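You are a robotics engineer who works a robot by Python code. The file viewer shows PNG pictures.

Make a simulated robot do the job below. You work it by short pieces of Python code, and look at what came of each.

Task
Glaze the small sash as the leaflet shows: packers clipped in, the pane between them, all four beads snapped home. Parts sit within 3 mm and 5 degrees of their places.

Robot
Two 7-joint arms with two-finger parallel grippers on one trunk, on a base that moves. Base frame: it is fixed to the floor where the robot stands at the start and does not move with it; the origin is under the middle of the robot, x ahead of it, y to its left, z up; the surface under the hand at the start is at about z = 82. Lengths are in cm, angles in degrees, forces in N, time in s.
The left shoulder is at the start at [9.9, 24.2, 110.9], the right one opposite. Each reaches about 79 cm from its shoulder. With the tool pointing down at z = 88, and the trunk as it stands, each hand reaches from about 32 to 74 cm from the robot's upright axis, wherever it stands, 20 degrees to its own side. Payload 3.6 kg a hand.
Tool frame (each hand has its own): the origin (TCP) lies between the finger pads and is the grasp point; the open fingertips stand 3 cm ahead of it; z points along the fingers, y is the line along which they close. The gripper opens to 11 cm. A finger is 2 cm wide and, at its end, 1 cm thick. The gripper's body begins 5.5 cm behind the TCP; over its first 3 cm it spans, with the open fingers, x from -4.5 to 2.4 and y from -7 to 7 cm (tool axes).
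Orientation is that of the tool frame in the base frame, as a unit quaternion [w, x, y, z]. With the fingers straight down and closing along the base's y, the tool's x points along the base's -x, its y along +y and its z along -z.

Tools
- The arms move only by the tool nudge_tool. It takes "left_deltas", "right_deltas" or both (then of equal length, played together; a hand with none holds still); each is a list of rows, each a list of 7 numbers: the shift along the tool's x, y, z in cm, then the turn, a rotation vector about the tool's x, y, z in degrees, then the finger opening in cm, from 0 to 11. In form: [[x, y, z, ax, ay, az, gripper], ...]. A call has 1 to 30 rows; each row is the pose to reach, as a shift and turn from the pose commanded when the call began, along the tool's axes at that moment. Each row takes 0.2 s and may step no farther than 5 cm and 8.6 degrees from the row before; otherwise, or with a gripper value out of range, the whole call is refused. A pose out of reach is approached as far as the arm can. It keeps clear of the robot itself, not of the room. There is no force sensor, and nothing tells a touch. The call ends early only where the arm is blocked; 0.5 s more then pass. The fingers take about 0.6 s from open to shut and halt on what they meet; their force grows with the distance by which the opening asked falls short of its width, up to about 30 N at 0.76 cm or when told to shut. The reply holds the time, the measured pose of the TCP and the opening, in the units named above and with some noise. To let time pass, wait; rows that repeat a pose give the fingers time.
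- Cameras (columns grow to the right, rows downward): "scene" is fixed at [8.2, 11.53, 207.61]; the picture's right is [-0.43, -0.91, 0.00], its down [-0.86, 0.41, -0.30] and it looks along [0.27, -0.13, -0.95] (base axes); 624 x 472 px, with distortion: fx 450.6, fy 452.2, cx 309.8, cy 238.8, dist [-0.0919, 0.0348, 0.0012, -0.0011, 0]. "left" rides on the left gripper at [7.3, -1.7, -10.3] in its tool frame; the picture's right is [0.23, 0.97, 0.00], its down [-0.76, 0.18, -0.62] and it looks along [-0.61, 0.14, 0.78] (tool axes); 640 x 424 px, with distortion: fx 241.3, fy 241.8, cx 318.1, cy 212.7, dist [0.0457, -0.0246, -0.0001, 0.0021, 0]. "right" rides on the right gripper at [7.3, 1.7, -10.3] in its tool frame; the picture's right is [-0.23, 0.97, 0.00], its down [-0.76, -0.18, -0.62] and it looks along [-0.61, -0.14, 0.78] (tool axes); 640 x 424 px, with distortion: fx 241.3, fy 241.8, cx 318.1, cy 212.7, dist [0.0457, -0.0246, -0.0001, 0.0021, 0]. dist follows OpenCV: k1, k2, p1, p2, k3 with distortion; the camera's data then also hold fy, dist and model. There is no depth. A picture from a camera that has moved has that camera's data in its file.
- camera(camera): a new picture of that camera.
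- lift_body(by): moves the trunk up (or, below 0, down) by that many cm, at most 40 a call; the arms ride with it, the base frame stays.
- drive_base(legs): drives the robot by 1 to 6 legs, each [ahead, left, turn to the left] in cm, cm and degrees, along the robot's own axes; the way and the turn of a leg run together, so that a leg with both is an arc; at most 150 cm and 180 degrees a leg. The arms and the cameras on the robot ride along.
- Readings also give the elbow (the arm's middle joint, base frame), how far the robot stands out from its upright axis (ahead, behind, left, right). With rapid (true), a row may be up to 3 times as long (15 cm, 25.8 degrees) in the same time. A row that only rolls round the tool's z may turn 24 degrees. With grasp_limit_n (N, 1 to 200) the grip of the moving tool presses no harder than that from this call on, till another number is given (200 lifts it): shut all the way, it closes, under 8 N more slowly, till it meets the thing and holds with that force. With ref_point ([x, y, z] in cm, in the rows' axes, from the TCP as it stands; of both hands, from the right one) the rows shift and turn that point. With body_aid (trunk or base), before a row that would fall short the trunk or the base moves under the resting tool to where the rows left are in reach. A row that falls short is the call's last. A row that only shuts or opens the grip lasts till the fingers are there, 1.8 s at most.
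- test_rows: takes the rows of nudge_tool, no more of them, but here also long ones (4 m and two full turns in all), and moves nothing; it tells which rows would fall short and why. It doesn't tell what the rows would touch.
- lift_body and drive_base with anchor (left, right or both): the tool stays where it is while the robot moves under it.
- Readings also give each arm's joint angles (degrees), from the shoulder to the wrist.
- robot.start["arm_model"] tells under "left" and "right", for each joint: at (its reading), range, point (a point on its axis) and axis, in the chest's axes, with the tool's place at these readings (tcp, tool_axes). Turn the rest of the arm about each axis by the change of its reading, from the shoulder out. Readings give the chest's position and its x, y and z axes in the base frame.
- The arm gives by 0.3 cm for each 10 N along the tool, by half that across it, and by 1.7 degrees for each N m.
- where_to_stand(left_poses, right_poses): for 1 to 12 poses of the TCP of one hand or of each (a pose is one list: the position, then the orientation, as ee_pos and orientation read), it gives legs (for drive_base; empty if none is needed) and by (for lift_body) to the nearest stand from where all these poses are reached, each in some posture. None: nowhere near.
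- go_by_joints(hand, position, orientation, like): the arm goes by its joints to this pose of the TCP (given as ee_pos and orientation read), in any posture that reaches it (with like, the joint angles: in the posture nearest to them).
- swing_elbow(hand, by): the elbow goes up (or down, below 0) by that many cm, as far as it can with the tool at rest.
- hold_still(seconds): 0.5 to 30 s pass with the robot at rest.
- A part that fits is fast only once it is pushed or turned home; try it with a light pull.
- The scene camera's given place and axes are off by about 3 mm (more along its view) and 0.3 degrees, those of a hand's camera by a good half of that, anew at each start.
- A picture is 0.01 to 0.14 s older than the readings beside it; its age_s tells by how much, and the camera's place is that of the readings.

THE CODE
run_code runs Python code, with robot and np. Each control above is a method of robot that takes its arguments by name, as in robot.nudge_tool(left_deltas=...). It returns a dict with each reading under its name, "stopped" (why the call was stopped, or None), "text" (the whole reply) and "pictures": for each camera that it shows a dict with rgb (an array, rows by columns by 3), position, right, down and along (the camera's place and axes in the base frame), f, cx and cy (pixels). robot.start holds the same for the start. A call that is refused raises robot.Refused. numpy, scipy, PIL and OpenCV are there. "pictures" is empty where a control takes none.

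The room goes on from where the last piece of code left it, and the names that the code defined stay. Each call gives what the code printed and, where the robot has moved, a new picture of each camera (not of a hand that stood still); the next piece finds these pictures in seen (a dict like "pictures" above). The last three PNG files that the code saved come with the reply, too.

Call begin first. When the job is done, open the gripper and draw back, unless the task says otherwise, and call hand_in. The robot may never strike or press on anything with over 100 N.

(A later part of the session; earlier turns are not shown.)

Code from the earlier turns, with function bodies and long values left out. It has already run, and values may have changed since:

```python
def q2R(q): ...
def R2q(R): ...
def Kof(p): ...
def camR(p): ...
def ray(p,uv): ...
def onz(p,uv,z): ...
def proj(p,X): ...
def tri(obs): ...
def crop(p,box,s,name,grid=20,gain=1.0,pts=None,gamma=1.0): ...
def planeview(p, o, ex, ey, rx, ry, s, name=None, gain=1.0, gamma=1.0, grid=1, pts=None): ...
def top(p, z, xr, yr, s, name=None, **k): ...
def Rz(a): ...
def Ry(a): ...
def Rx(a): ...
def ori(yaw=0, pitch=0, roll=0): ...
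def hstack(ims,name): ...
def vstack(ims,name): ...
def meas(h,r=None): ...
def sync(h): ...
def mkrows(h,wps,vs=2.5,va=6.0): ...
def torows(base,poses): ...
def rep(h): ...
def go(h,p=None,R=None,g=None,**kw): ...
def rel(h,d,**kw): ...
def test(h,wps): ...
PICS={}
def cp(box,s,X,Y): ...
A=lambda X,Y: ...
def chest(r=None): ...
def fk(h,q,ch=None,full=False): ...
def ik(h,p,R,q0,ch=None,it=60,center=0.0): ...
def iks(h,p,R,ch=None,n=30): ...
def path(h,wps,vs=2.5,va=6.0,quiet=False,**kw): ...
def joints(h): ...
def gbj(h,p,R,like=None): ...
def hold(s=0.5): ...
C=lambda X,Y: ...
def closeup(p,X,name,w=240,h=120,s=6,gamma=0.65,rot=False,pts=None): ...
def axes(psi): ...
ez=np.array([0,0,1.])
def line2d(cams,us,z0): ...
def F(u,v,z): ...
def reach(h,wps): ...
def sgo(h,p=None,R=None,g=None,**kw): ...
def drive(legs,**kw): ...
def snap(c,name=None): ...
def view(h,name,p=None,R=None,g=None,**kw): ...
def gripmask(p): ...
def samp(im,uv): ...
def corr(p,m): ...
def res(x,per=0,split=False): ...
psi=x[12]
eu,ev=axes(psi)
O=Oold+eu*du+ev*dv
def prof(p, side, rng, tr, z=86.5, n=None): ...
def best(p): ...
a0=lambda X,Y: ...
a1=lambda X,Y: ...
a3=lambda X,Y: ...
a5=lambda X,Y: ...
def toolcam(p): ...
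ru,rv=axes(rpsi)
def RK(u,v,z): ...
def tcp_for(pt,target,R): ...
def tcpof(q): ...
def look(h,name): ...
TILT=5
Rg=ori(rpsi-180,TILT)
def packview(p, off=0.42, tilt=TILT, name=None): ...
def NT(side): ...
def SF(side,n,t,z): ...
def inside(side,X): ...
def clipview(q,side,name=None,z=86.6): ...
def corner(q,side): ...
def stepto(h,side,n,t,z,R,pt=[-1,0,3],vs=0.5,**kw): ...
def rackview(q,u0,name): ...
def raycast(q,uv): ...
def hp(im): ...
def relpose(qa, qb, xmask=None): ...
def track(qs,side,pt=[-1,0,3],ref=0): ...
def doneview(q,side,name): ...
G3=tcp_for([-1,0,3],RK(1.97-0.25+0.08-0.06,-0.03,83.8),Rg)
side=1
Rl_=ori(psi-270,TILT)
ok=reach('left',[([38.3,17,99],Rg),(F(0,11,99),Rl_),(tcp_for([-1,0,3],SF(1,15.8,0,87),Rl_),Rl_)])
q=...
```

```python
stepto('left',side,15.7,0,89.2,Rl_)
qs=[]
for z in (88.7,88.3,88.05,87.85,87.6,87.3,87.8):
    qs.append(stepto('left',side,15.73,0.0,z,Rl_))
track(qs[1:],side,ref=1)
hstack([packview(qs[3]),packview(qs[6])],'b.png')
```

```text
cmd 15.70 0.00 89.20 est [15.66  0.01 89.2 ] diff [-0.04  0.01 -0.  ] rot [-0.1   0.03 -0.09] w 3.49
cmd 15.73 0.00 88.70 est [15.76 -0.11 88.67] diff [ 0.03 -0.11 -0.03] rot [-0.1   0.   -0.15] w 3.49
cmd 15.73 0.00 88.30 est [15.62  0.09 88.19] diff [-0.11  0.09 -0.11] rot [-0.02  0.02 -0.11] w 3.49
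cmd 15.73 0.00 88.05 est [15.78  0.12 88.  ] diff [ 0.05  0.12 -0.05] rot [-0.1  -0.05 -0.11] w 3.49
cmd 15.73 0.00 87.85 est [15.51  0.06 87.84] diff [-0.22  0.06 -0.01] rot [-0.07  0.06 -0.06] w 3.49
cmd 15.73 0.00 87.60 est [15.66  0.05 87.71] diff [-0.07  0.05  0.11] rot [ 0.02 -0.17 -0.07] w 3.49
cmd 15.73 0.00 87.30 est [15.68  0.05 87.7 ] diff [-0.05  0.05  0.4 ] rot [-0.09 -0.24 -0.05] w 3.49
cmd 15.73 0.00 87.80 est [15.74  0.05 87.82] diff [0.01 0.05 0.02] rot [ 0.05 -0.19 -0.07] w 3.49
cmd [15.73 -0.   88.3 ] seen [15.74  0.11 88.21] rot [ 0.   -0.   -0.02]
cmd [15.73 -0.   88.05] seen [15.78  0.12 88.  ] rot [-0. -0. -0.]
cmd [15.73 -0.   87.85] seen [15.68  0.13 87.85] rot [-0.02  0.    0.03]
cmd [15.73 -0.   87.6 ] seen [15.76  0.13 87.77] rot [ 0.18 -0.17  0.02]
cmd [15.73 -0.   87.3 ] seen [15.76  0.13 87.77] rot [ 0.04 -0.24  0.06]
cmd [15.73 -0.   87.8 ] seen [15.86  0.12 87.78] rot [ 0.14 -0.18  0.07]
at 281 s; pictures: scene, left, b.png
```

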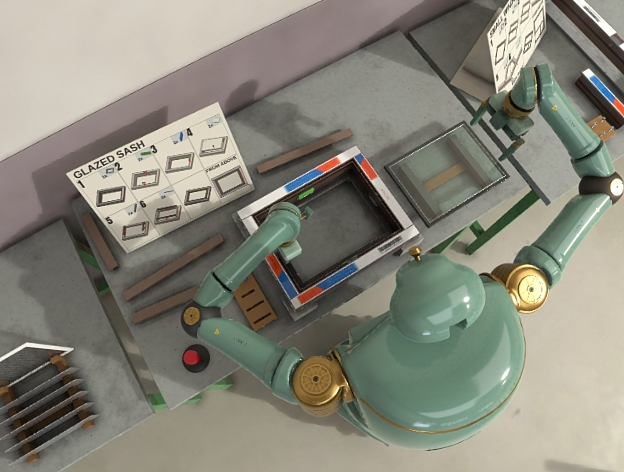

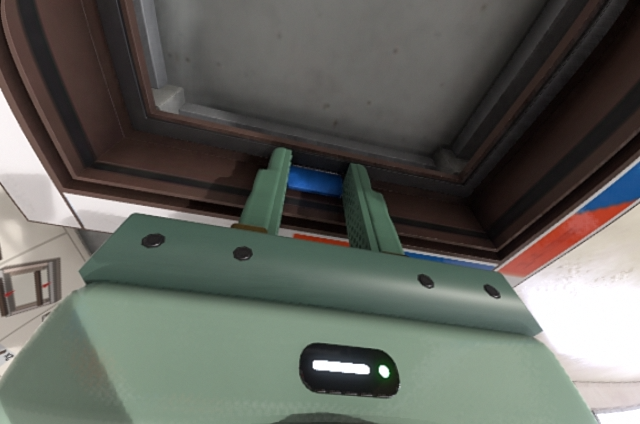

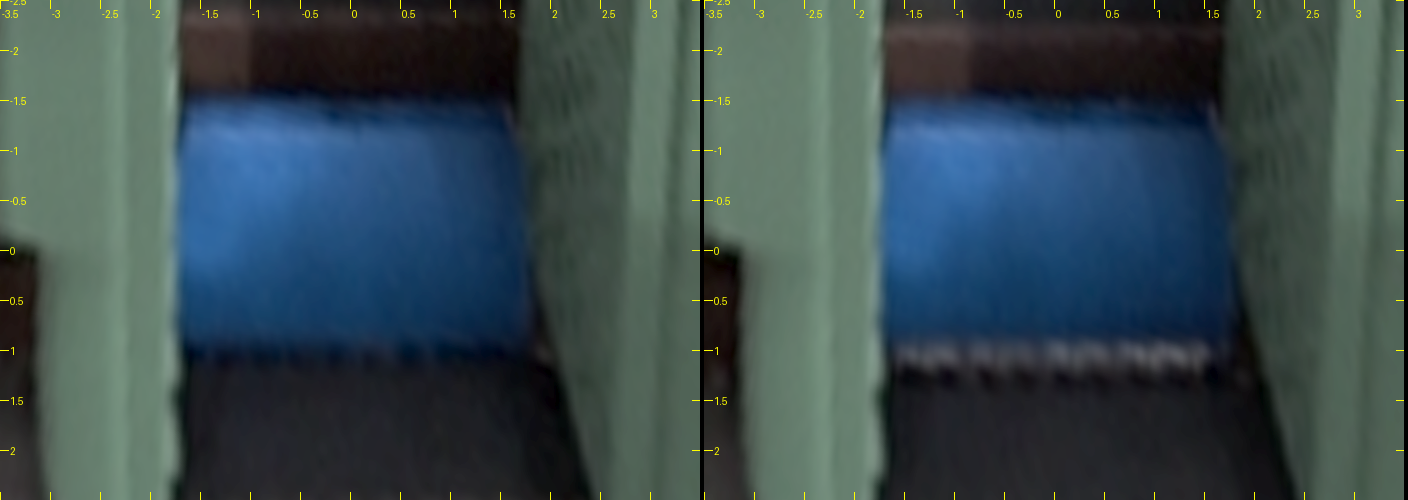

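```python
qs=[qs[-1]]
for n_,z in ((15.78,87.45),(15.78,87.15),(15.78,87.78),(15.78,87.92),(15.70,87.8),(15.8,87.78)):
    qs.append(stepto('left',side,n_,0.0,z,Rl_))
track(qs,side,ref=0)
hstack([packview(qs[2]),packview(qs[4])],'b.png')
```

```text
cmd 15.78 0.00 87.45 est [15.7   0.06 87.82] diff [-0.08  0.06  0.37] rot [-0.05 -0.26 -0.05] w 3.49
cmd 15.78 0.00 87.15 est [15.7   0.06 87.81] diff [-0.08  0.06  0.66] rot [-0.21 -0.26  0.01] w 3.49
cmd 15.78 0.00 87.78 est [15.83  0.04 87.84] diff [0.05 0.04 0.06] rot [-0.11 -0.16  0.05] w 3.49
cmd 15.78 0.00 87.92 est [15.83  0.03 87.83] diff [ 0.05  0.03 -0.09] rot [-0.04 -0.13  0.05] w 3.49
cmd 15.70 0.00 87.80 est [15.79  0.05 87.83] diff [0.09 0.05 0.03] rot [-0.11 -0.25  0.02] w 3.49
cmd 15.80 0.00 87.78 est [15.79  0.05 87.83] diff [-0.01  0.05  0.05] rot [-0.1  -0.25  0.02] w 3.49
cmd [15.73 -0.   87.8 ] seen [15.74  0.05 87.82] rot [-0. -0.  0.]
cmd [15.78 -0.   87.45] seen [15.73  0.05 87.82] rot [-0.15 -0.11  0.02]
cmd [15.78 -0.   87.15] seen [15.73  0.04 87.81] rot [-0.28 -0.09  0.  ]
cmd [15.78 -0.   87.78] seen [15.79  0.04 87.82] rot [-0.19  0.04  0.1 ]
cmd [15.78 -0.   87.92] seen [15.79  0.04 87.82] rot [-0.15  0.09  0.1 ]
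cmd [15.7  0.  87.8] seen [15.78  0.04 87.82] rot [-0.22  0.03  0.09]
cmd [15.8   0.   87.78] seen [15.78  0.04 87.82] rot [-0.21  0.05  0.08]
at 287 s; pictures: scene, b.png
```

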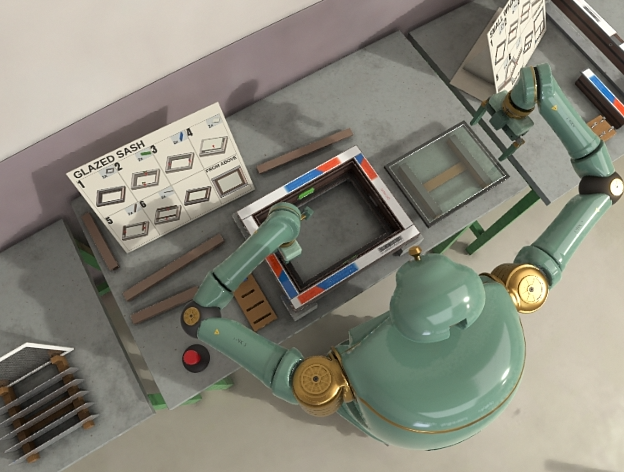

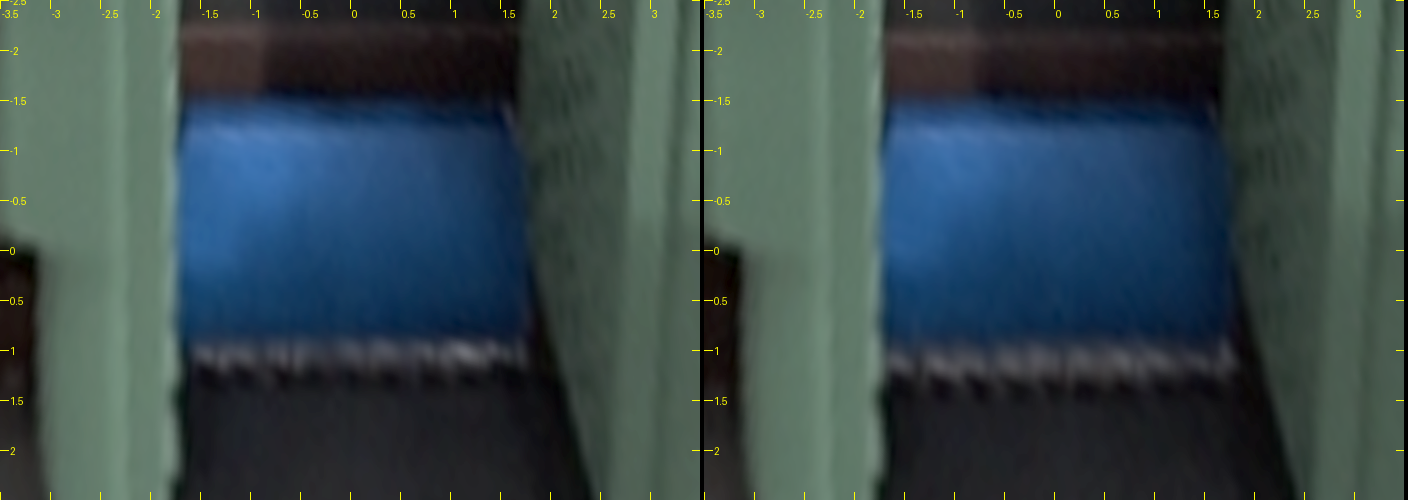

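```python
qs=[qs[-1]]
for n_,z in ((15.78,88.0),):
    qs.append(stepto('left',side,n_,0.0,z,Rl_))
track(qs,side,ref=0)
hstack([packview(qs[0]),packview(qs[1])],'b.png')
```

```text
cmd 15.78 0.00 88.00 est [15.63  0.16 88.01] diff [-0.15  0.16  0.01] rot [-0.12  0.08 -0.11] w 3.49
cmd [15.8   0.   87.78] seen [15.79  0.05 87.83] rot [0. 0. 0.]
cmd [15.78 -0.   88.  ] seen [15.68  0.05 88.08] rot [ 0.05  0.16 -0.14]
at 288 s; pictures: scene, b.png
```

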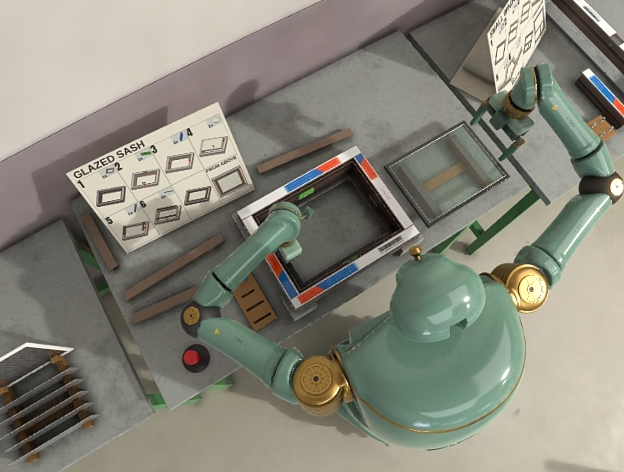

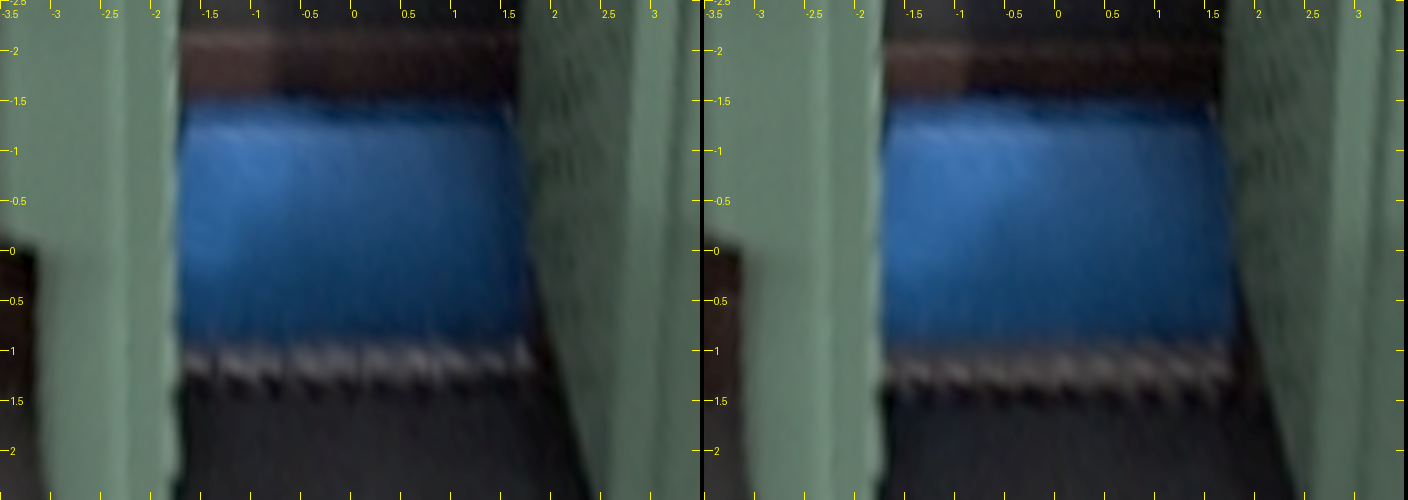

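```python
stepto('left',side,15.7,0,88.8,Rl_)
stepto('left',side,15.4,0,90.3,Rl_)
qs=[]
for n_,z in ((15.4,89.8),(15.4,89.2),(15.4,89.8),(15.4,89.94),(15.32,89.82),(15.42,89.8),(15.4,90.0),(15.4,90.1),(15.4,90.2),(15.4,90.3),(15.4,90.2),(15.4,90.1),(15.4,90.0)):
    go('left',tcp_for([-1,0,3],SF(side,n_,0,z),Rl_),Rl_,vs=.5,quiet=True);hold();qs.append(best(snap('left')))
track(qs,side,ref=0)
```

```text
cmd 15.70 0.00 88.80 est [15.51  0.   88.71] diff [-0.19  0.   -0.09] rot [-0.05  0.01 -0.05] w 3.49
cmd 15.40 0.00 90.30 est [15.45  0.02 90.24] diff [ 0.05  0.02 -0.06] rot [-0.09  0.   -0.16] w 3.49
cmd [15.4 -0.  89.8] seen [15.33 -0.03 89.7 ] rot [-0. -0. -0.]
cmd [15.4 -0.  89.2] seen [15.34 -0.04 89.14] rot [0.01 0.02 0.03]
cmd [15.4 -0.  89.8] seen [15.28 -0.07 89.8 ] rot [ 0.02 -0.01 -0.02]
cmd [15.4  -0.   89.94] seen [15.3  -0.07 89.94] rot [ 0.03 -0.03 -0.02]
cmd [15.32  0.   89.82] seen [15.19 -0.07 89.79] rot [ 0.02 -0.01 -0.01]
cmd [15.42 -0.   89.8 ] seen [15.31 -0.08 89.74] rot [ 0.01 -0.01  0.01]
cmd [15.4 -0.  90. ] seen [15.35 -0.08 89.94] rot [ 0.05 -0.01 -0.03]
cmd [15.4 -0.  90.1] seen [15.38 -0.06 89.99] rot [ 0.05 -0.02 -0.03]
cmd [15.4 -0.  90.2] seen [15.32 -0.02 90.14] rot [ 0.04 -0.02 -0.02]
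cmd [15.4 -0.  90.3] seen [15.29 -0.07 90.29] rot [ 0.01 -0.05 -0.01]
cmd [15.4 -0.  90.2] seen [15.32 -0.08 90.17] rot [ 0.03 -0.02 -0.03]
cmd [15.4 -0.  90.1] seen [15.31 -0.13 90.12] rot [ 0.03 -0.01 -0.03]
cmd [15.4 -0.  90. ] seen [15.34 -0.1  89.97] rot [ 0.03 -0.02 -0.02]
at 305 s; pictures: scene, left
```

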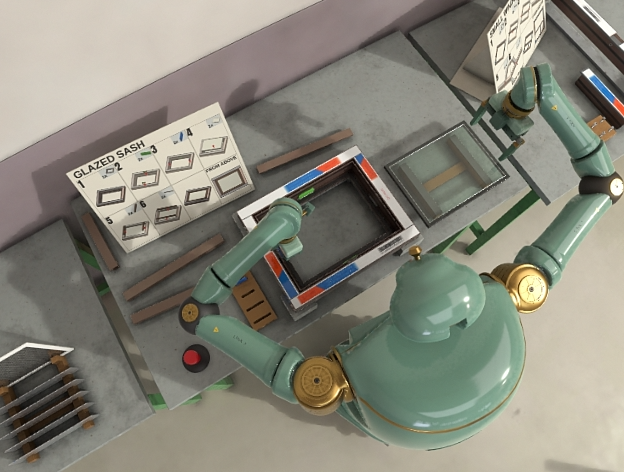

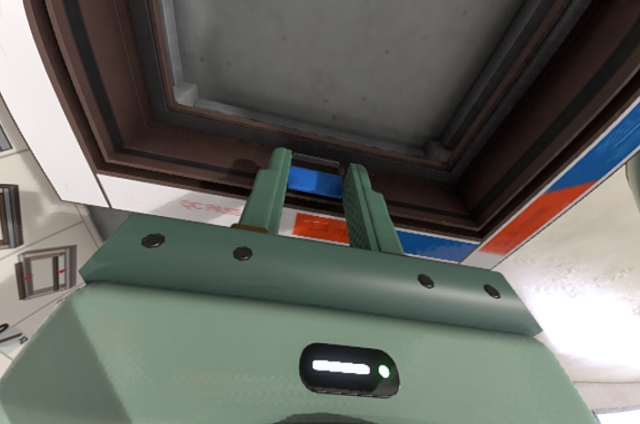

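```python
stepto('left',side,15.78,0.02,89.2,Rl_)
qs=[]
for n_,z in ((15.8,88.4),(15.8,88.0),(15.82,87.82),(15.82,87.72),(15.82,87.6),(15.82,87.45),(15.82,87.2),(15.82,86.95),(15.82,86.7),(15.84,87.4),(15.84,87.8),(15.84,87.9),(15.84,88.0),(15.84,88.1),(15.84,88.2),(15.84,88.3)):
    go('left',tcp_for([-1,0,3],SF(side,n_,0.02,z),Rl_),Rl_,vs=.3,quiet=True);hold();qs.append(best(snap('left')))
track(qs,side,ref=1)
hstack([packview(qs[8]),packview(qs[-1])],'b.png')
```

```text
cmd 15.78 0.02 89.20 est [15.69  0.09 89.25] diff [-0.09  0.07  0.05] rot [-0.09  0.03 -0.12] w 3.49
cmd [15.8   0.02 88.4 ] seen [15.76 -0.01 88.41] rot [-0.   -0.03 -0.01]
cmd [15.8   0.02 88.  ] seen [15.69  0.01 87.99] rot [ 0. -0. -0.]
cmd [15.82  0.02 87.82] seen [15.73  0.04 87.84] rot [-0.    0.01  0.01]
cmd [15.82  0.02 87.72] seen [15.78  0.04 87.81] rot [-0.   -0.08  0.02]
cmd [15.82  0.02 87.6 ] seen [15.77  0.05 87.81] rot [-0.08 -0.2   0.04]
cmd [15.82  0.02 87.45] seen [15.77  0.05 87.81] rot [-0.1  -0.24  0.04]
cmd [15.82  0.02 87.2 ] seen [15.77  0.05 87.81] rot [-0.14 -0.29  0.03]
cmd [15.82  0.02 86.95] seen [15.77  0.05 87.8 ] rot [-0.2  -0.36  0.08]
cmd [15.82  0.02 86.7 ] seen [15.75  0.05 87.72] rot [-0.36 -0.52  0.08]
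cmd [15.84  0.02 87.4 ] seen [15.75  0.05 87.71] rot [-0.03 -0.3  -0.04]
cmd [15.84  0.02 87.8 ] seen [15.76  0.04 87.71] rot [ 0.1  -0.06 -0.04]
cmd [15.84  0.02 87.9 ] seen [15.76  0.04 87.71] rot [ 0.08 -0.09 -0.  ]
cmd [15.84  0.02 88.  ] seen [15.79  0.07 87.98] rot [-0.02 -0.    0.09]
cmd [15.84  0.02 88.1 ] seen [15.8   0.06 88.07] rot [0.01 0.01 0.07]
cmd [15.84  0.02 88.2 ] seen [15.8   0.09 88.23] rot [0.01 0.01 0.09]
cmd [15.84  0.02 88.3 ] seen [15.75  0.06 88.39] rot [ 0.01 -0.02  0.02]
at 323 s; pictures: scene, left, b.png
```

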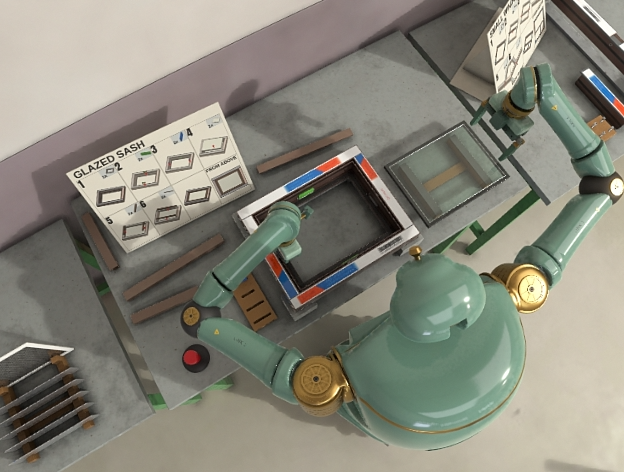

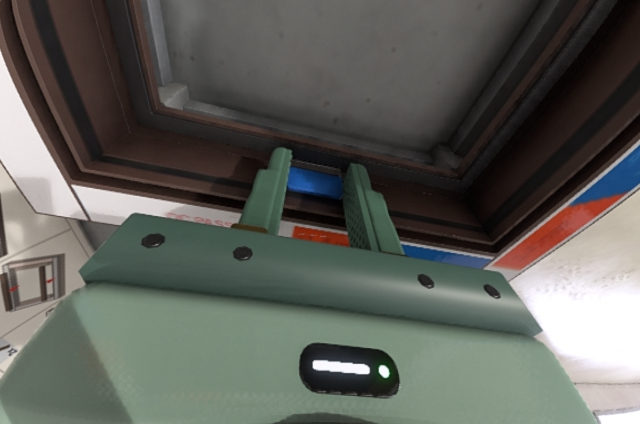

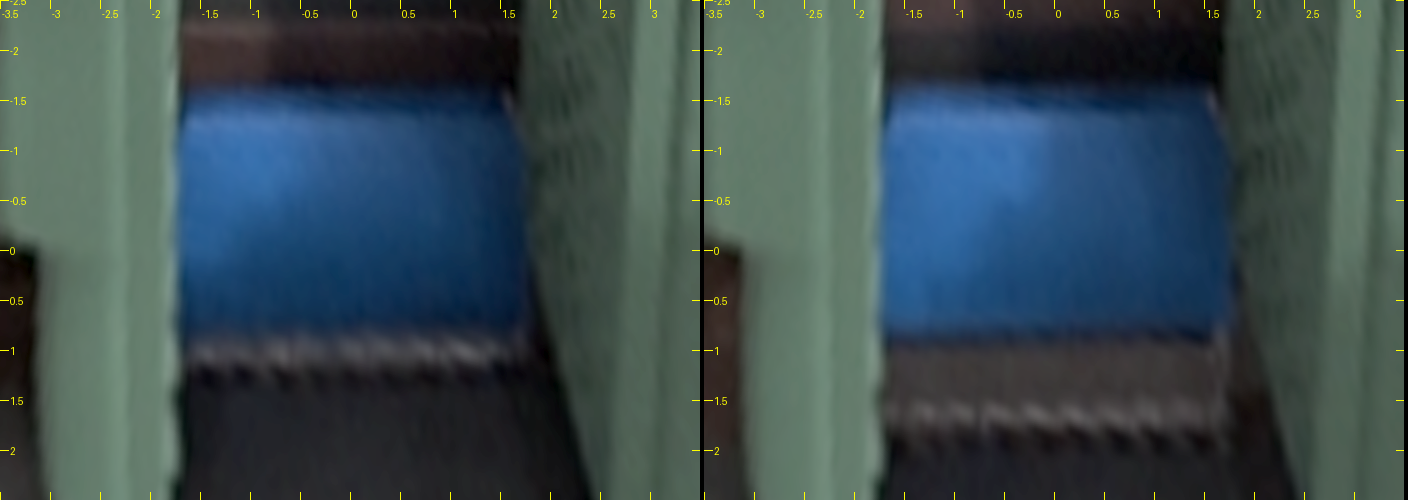

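```python
stepto('left',side,15.7,0.02,90.2,Rl_)
def seat(side,n_,t,zh,R,h='left'):
    qs=[]
    for z in (zh+1.3,zh+.6,zh+.2,zh-.1,zh-.35,zh-.6,zh-0.02,zh+.13,zh-0.04):
        go(h,tcp_for([-1,0,3],SF(side,n_,t,z),R),R,vs=.4,quiet=True);hold();qs.append(best(snap(h)))
    track(qs[1:],side,ref=1)
    hstack([packview(qs[5]),packview(qs[-1])],'b.png'); return qs
qs=seat(side,15.83,0.02,87.71,Rl_)
```

```text
cmd 15.70 0.02 90.20 est [15.63  0.   90.16] diff [-0.07 -0.02 -0.04] rot [-0.09 -0.05 -0.07] w 3.5
cmd [15.83  0.02 88.31] seen [15.65  0.17 88.32] rot [ 0.05 -0.01  0.02]
cmd [15.83  0.02 87.91] seen [15.69  0.16 87.84] rot [0. 0. 0.]
cmd [15.83  0.02 87.61] seen [15.73  0.11 87.71] rot [-0.04 -0.19  0.04]
cmd [15.83  0.02 87.36] seen [15.72  0.11 87.71] rot [ 0.   -0.24  0.06]
cmd [15.83  0.02 87.11] seen [15.72  0.11 87.71] rot [-0.14 -0.38  0.05]
cmd [15.83  0.02 87.69] seen [15.71  0.12 87.72] rot [-0.09 -0.15 -0.03]
cmd [15.83  0.02 87.84] seen [15.73  0.1  87.71] rot [-0.   -0.04 -0.09]
cmd [15.83  0.02 87.67] seen [15.73  0.1  87.71] rot [-0.05 -0.04 -0.1 ]
at 334 s; pictures: scene, left, b.png
```

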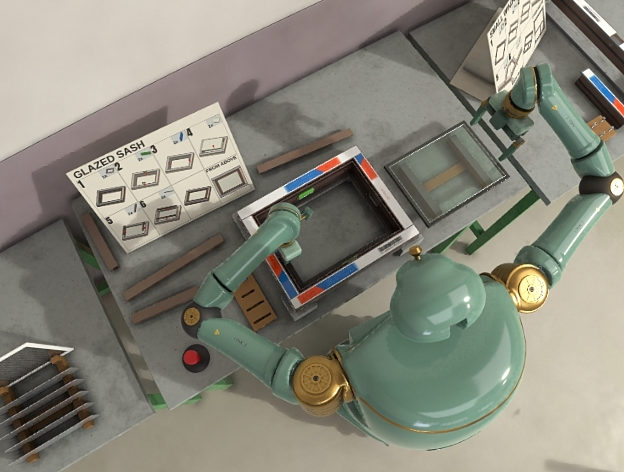

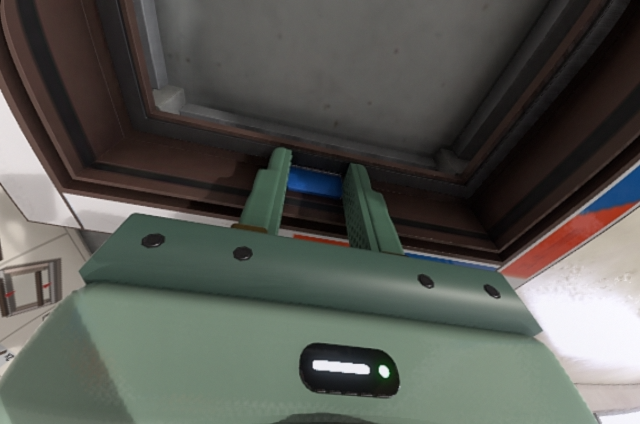

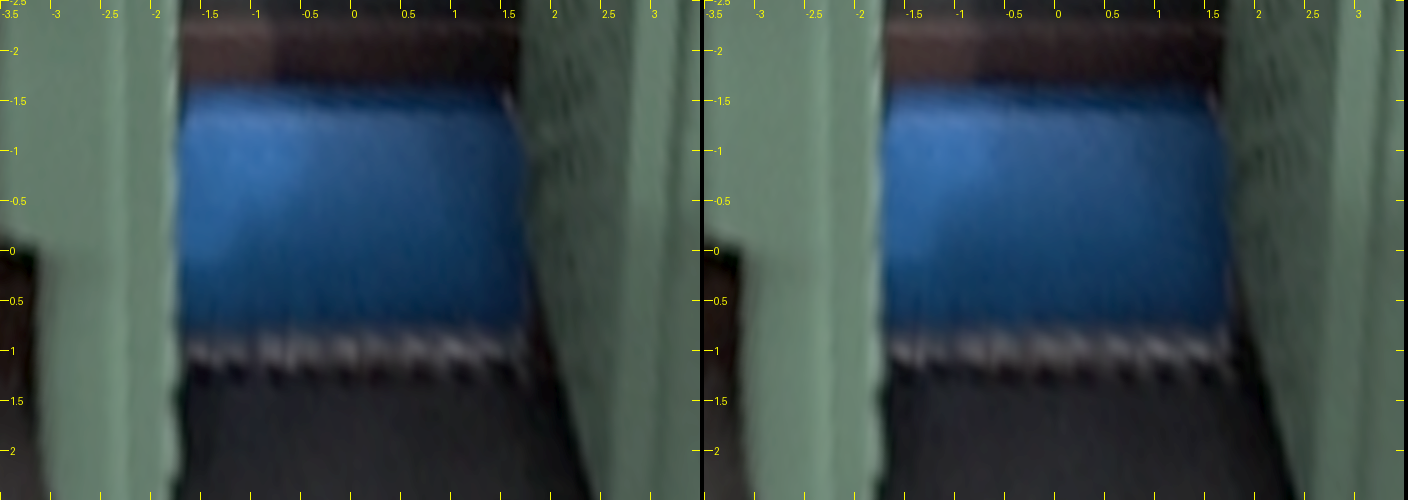

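```python
go('left',g=5.2); hold()
go('left',tcp_for([-1,0,3],SF(side,15.3,0,89.8),Rl_),vs=1)
go('left',tcp_for([-1,0,3],SF(side,15.0,0,94),Rl_))
q=look('left','b1done'); doneview(q,side,'c.png')
sgo('left',F(0,11,100))
G4=tcp_for([-1,0,3],RK(5.97-0.25+0.08-0.06+0.16,0.12,83.8),Rg)
sgo('left',[G4[0],G4[1],100],Rg,5.2,va=8)
go('left',G4+ez*1.8)
go('left',G4,vs=1.0)
q=look('left','b2a'); rackview(q,6,'a.png')
hstack([packview(PICS['b1b']),packview(PICS['b2a'])],'b.png')
```

```text
left t 334.6 pos [42.74  4.33 90.44] err [ 0.04  0.07 -0.13] rot err [-0.38  0.11 -0.23] w 5.19
left t 336.1 pos [42.68  3.78 92.69] err [-0.1   0.05 -0.01] rot err [-0.38  0.11 -0.23] w 5.19
left t 336.9 pos [42.79  3.37 96.86] err [-0.02 -0.07 -0.04] rot err [-0.38  0.11 -0.23] w 5.19
b1done est [42.76  3.37 96.86] est-cmd [-0.05 -0.07 -0.05] rot [-0.39  0.17 -0.25] w 5.19
left t 338.3 pos [ 43.06   0.75 100.09] err [-0.06  0.04  0.09] rot err [-0.38  0.11 -0.23] w 5.19
left t 341.1 pos [42.3  18.19 99.97] err [ 0.12 -0.14 -0.03] rot err [-0.16 -0.07  0.13] w 5.19
left t 342.5 pos [42.28 18.31 88.45] err [ 0.1  -0.02 -0.05] rot err [ 0.07 -0.17  0.01] w 5.19
left t 343.2 pos [42.24 18.17 86.71] err [ 0.06 -0.16  0.01] rot err [ 0.07 -0.17  0.01] w 5.19
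b2a est [42.23 18.16 86.74] est-cmd [ 0.05 -0.16  0.03] rot [ 0.02 -0.08  0.03] w 5.19
corner in rack frame [ 5.93 -0.05 83.83]
at 344 s; pictures: scene, left, c.png, a.png, b.png
```

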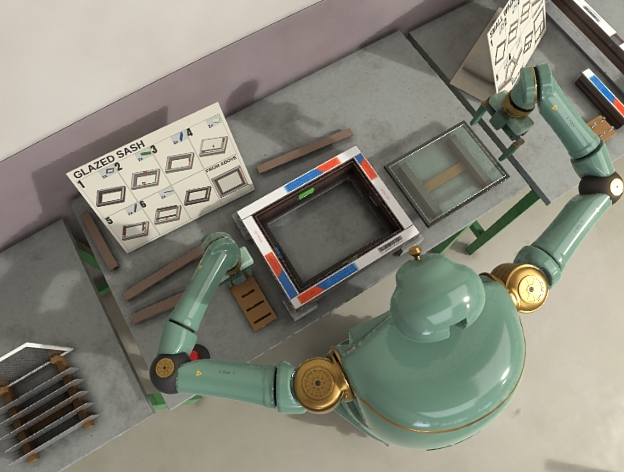

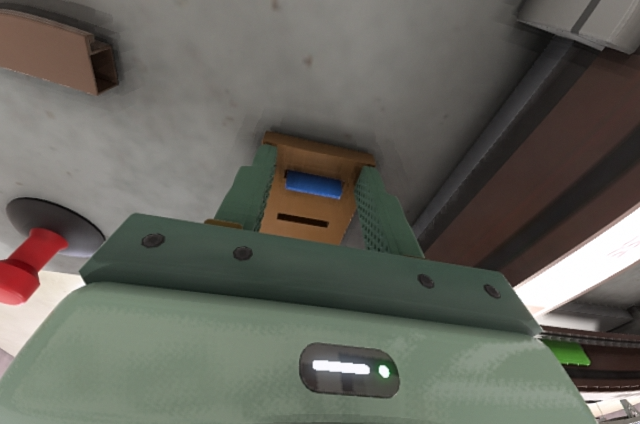

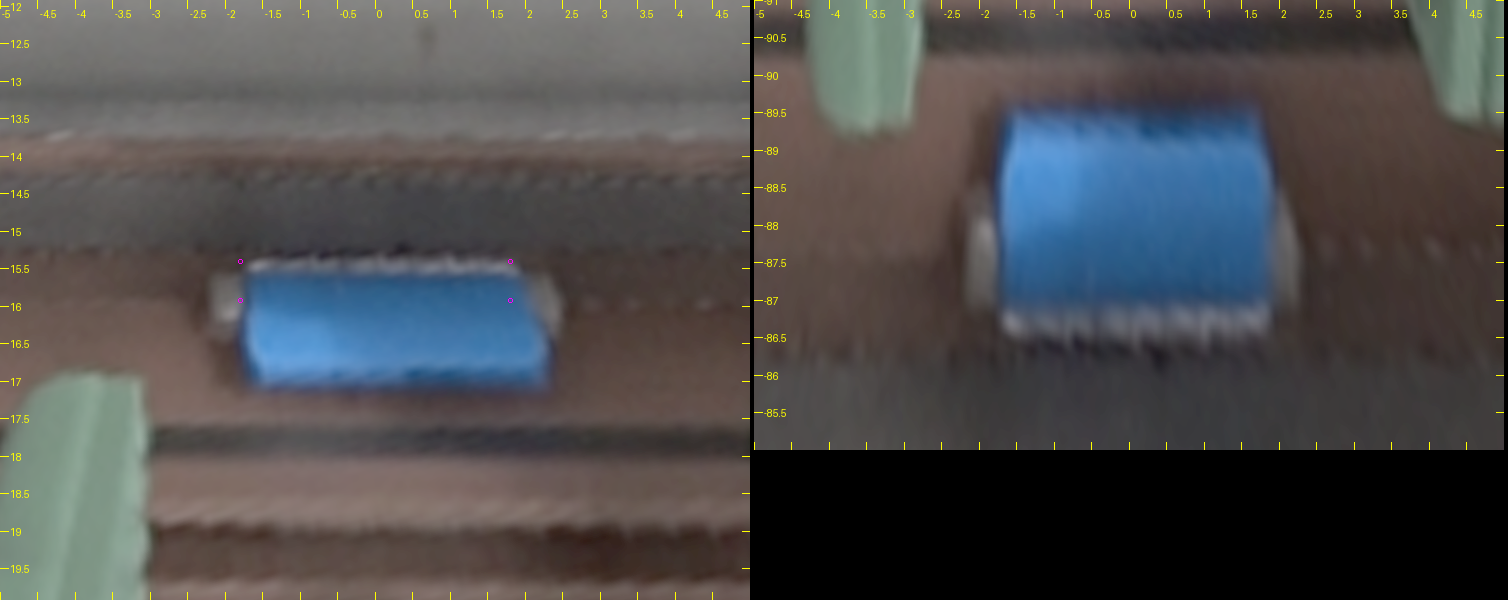

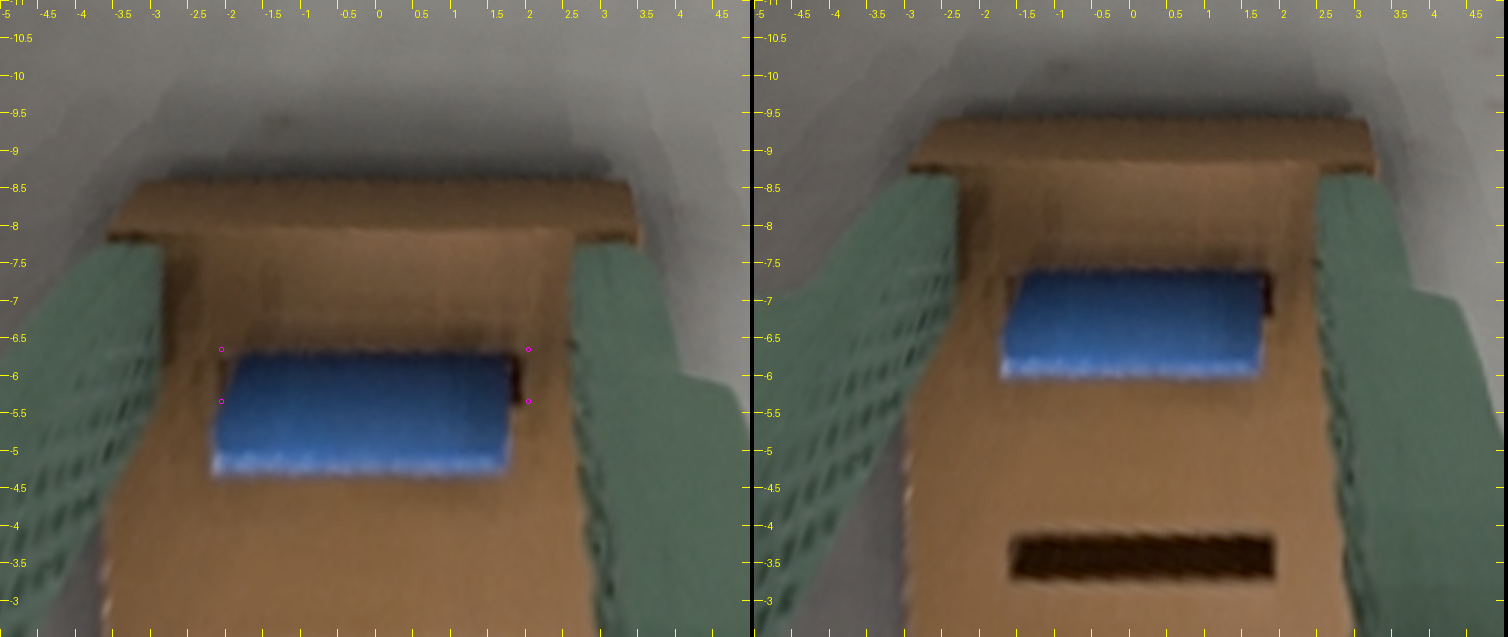

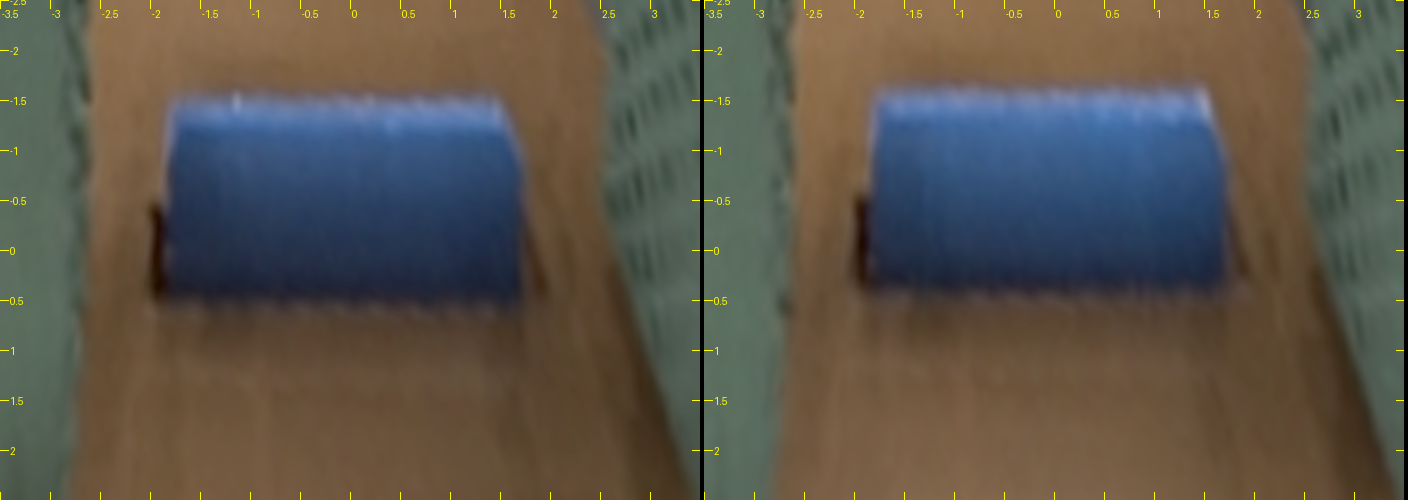

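```python
go('left',G4-ru*0.07,vs=1.0)
go('left',g=4.1)
go('left',g=2.2,grasp_limit_n=20)
rel('left',[0,0,1.0],vs=0.5); rel('left',[0,0,3.0],vs=1.5)
q2=look('left','b2d')
hstack([packview(PICS['b1d']),packview(PICS['b2d'])],'b.png')
side=3; Rr_=ori(psi-90,TILT)
go('left',[42.2,18,99],Rg)
ok=reach('left',[(F(0,5,99),Rr_),(F(0,-11,99),Rr_),(tcp_for([-1,0,3],SF(3,15.8,0,86.8),Rr_),Rr_)]);print(ok)
if ok:
    go('left',F(0,5,99),Rr_,va=8); go('left',F(0,-11,99),Rr_)
    go('left',tcp_for([-1,0,3],SF(side,15.3,0,93),Rr_),Rr_)
    q=stepto('left',side,15.3,0,89.6,Rr_,vs=1.5,grasp_limit_n=30); print(joints('left'))
    hstack([clipview(q,side),packview(q)],'a.png')
```

```text
left t 344.4 pos [42.28 18.22 86.74] err [ 0.17 -0.1   0.04] rot err [ 0.07 -0.17  0.01] w 5.19
left t 345.0 pos [42.28 18.26 86.75] err [ 0.17 -0.06  0.05] rot err [ 0.07 -0.17  0.01] w 4.09
left t 345.9 pos [42.31 18.25 86.77] err [ 0.2  -0.07  0.07] rot err [ 0.06 -0.06  0.01] w 3.51
left t 346.8 pos [42.14 18.31 87.66] err [ 0.03 -0.01 -0.04] rot err [ 0.06 -0.06  0.01] w 3.51
left t 347.5 pos [42.14 18.24 90.68] err [ 0.03 -0.08 -0.02] rot err [ 0.08 -0.17  0.12] w 3.51
b2d est [42.12 18.21 90.66] est-cmd [ 0.01 -0.11 -0.05] rot [ 0.02 -0.04 -0.04] w 3.51
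left t 349.2 pos [42.34 18.16 98.98] err [ 0.14  0.16 -0.02] rot err [-0.05 -0.06  0.01] w 3.51
True
left t 352.1 pos [43.75 -5.4  99.11] err [-0.05 -0.15  0.11] rot err [-0.19 -0.21  0.02] w 3.51
left t 353.9 pos [ 45.6  -21.14  99.1 ] err [-0.01  0.01  0.1 ] rot err [-0.1  -0.29 -0.06] w 3.51
left t 354.8 pos [ 46.11 -24.2   96.06] err [ 0.16 -0.03  0.16] rot err [-0.18 -0.22 -0.07] w 3.51
cmd 15.30 0.00 89.60 est [15.3  -0.05 89.73] diff [ 0.   -0.05  0.13] rot [ 0.11 -0.21 -0.19] w 3.48
[ 113.    -5.5 -104.6   75.3  130.2  -86.3   19.3]
at 356 s; pictures: scene, left, b.png, a.png
```

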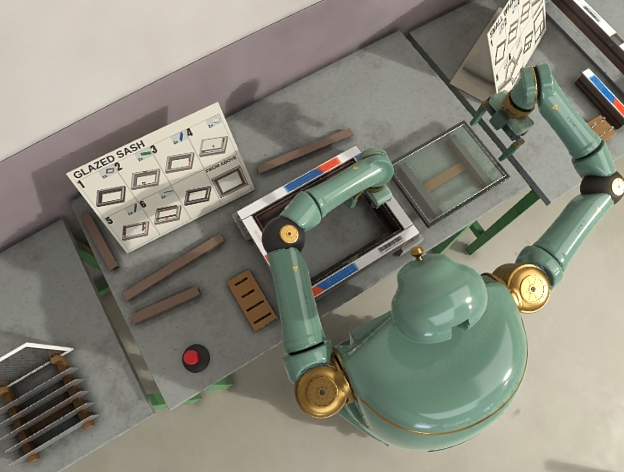

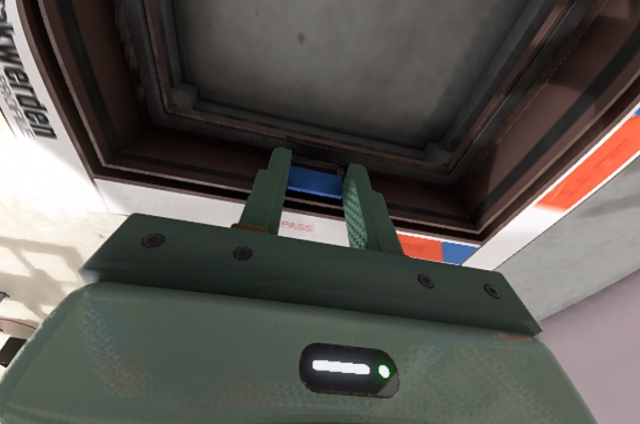

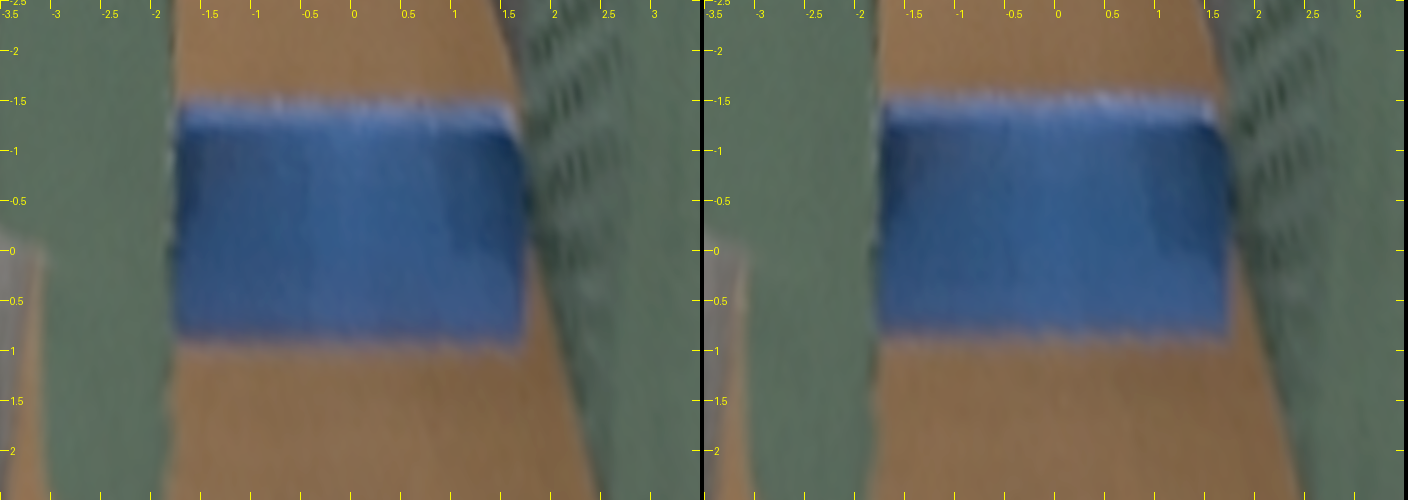

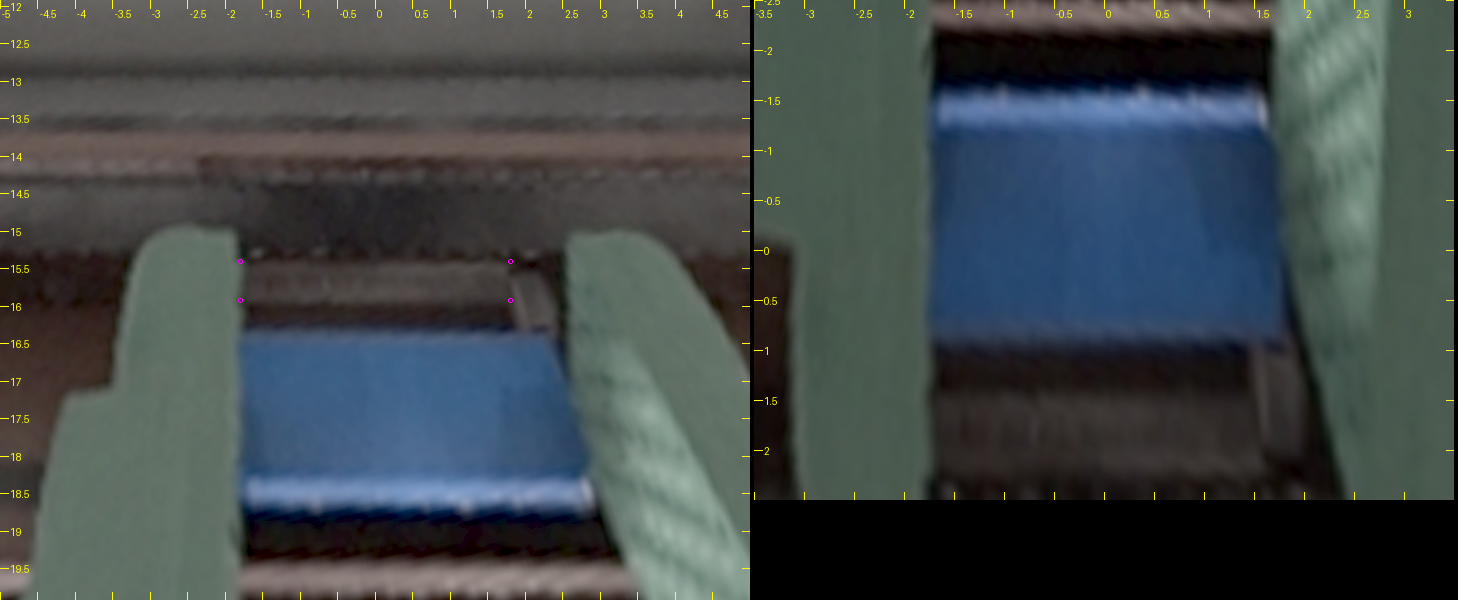

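```python
stepto('left',side,15.68,0.06,89.2,Rr_)
qs=seat(side,15.73,0.06,87.68,Rr_)
```

```text
cmd 15.68 0.06 89.20 est [15.62  0.09 89.43] diff [-0.06  0.03  0.23] rot [ 0.13 -0.19 -0.24] w 3.48
cmd [15.73  0.06 88.28] seen [15.84  0.02 88.4 ] rot [ 0.03 -0.04 -0.  ]
cmd [15.73  0.06 87.88] seen [15.87  0.05 88.03] rot [ 0. -0.  0.]
cmd [15.73  0.06 87.58] seen [15.89  0.06 87.8 ] rot [-0.04 -0.    0.01]
cmd [15.73  0.06 87.33] seen [15.9   0.01 87.78] rot [ 0.03 -0.04  0.02]
cmd [15.73  0.06 87.08] seen [15.9   0.01 87.77] rot [-0.05 -0.17  0.  ]
cmd [15.73  0.06 87.66] seen [15.91 -0.   87.77] rot [0.   0.08 0.03]
cmd [15.73  0.06 87.81] seen [15.91  0.   87.77] rot [-0.09  0.18 -0.  ]
cmd [15.73  0.06 87.64] seen [15.91 -0.   87.77] rot [-0.08  0.15 -0.01]
at 367 s; pictures: scene, left, b.png
```

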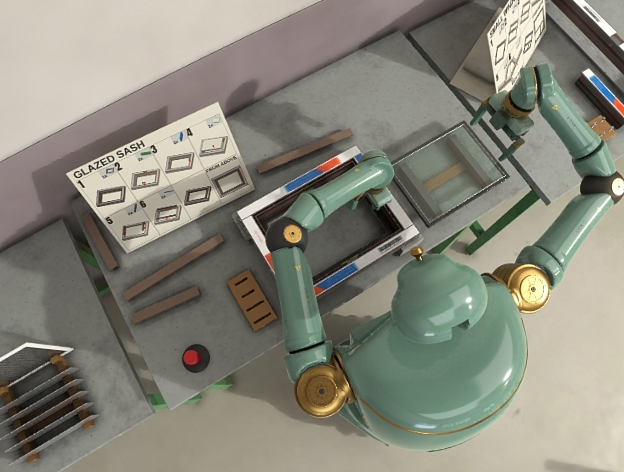

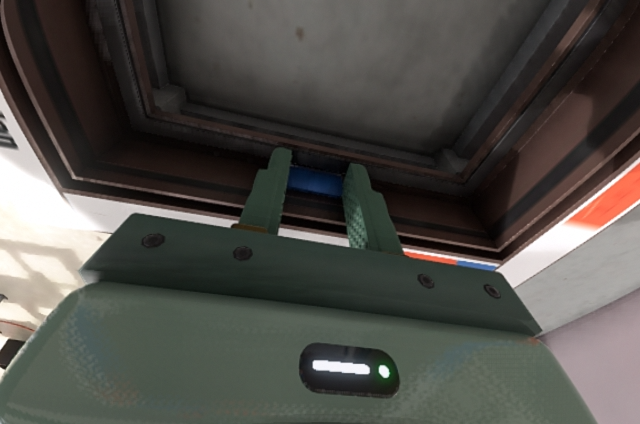

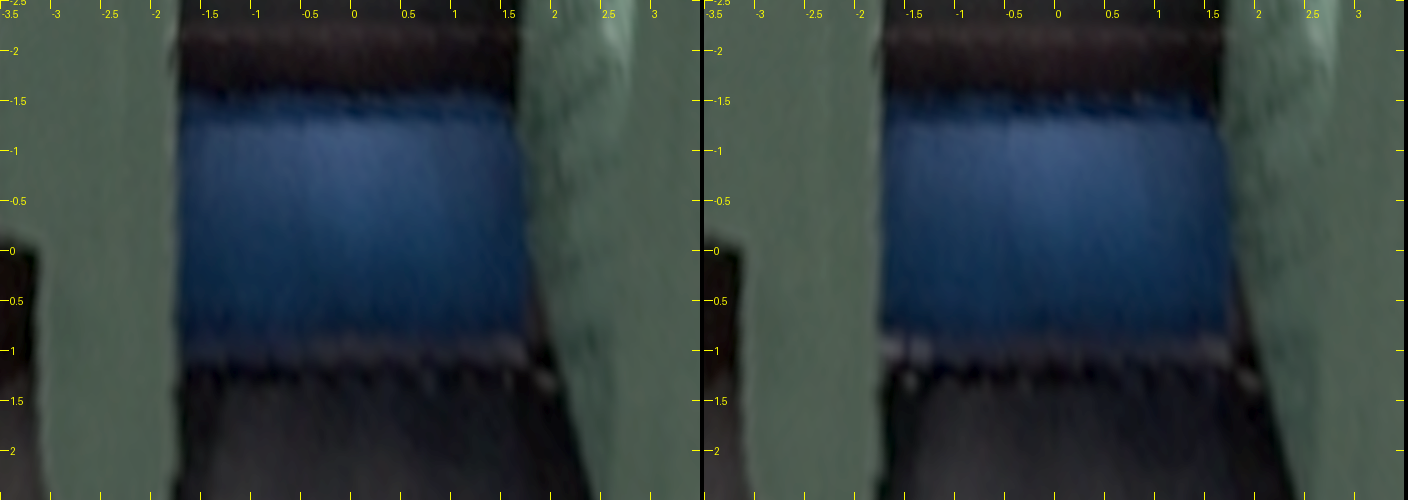

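```python
go('left',g=5.2); hold()
go('left',tcp_for([-1,0,3],SF(side,15.3,0,89.8),Rr_),vs=1)
go('left',tcp_for([-1,0,3],SF(side,15.0,0,94),Rr_))
q=look('left','b2done'); doneview(q,side,'c.png')
sgo('left',F(0,-1,110),ori(psi-90,-12),11)
q=look('left','all4')
planeview(q,O+ez*88,-ev,-eu,(-20,20),(-16,16),30,'a.png',gamma=.7,grid=2)
```

```text
left t 367.2 pos [ 46.18 -24.7   90.73] err [ 0.12 -0.11  0.19] rot err [-0.03 -0.05 -0.24] w 5.2
left t 368.8 pos [ 45.84 -24.2   92.74] err [-0.11 -0.03  0.04] rot err [-0.03 -0.05 -0.24] w 5.2
left t 369.6 pos [ 45.88 -24.    97.2 ] err [-0.04 -0.13  0.3 ] rot err [-0.03 -0.05 -0.24] w 5.2
b2done est [ 45.81 -24.    97.16] est-cmd [-0.1  -0.12  0.25] rot [-0.07 -0.02 -0.25] w 5.2
left t 372.2 pos [ 44.44 -11.11 110.13] err [-0.04  0.1   0.13] rot err [-0.44 -0.36 -0.24] w 10.98
all4 est [ 44.4  -11.15 110.08] est-cmd [-0.07  0.06  0.08] rot [-0.36 -0.15 -0.15] w 10.98
at 373 s; pictures: scene, left, c.png, a.png
```

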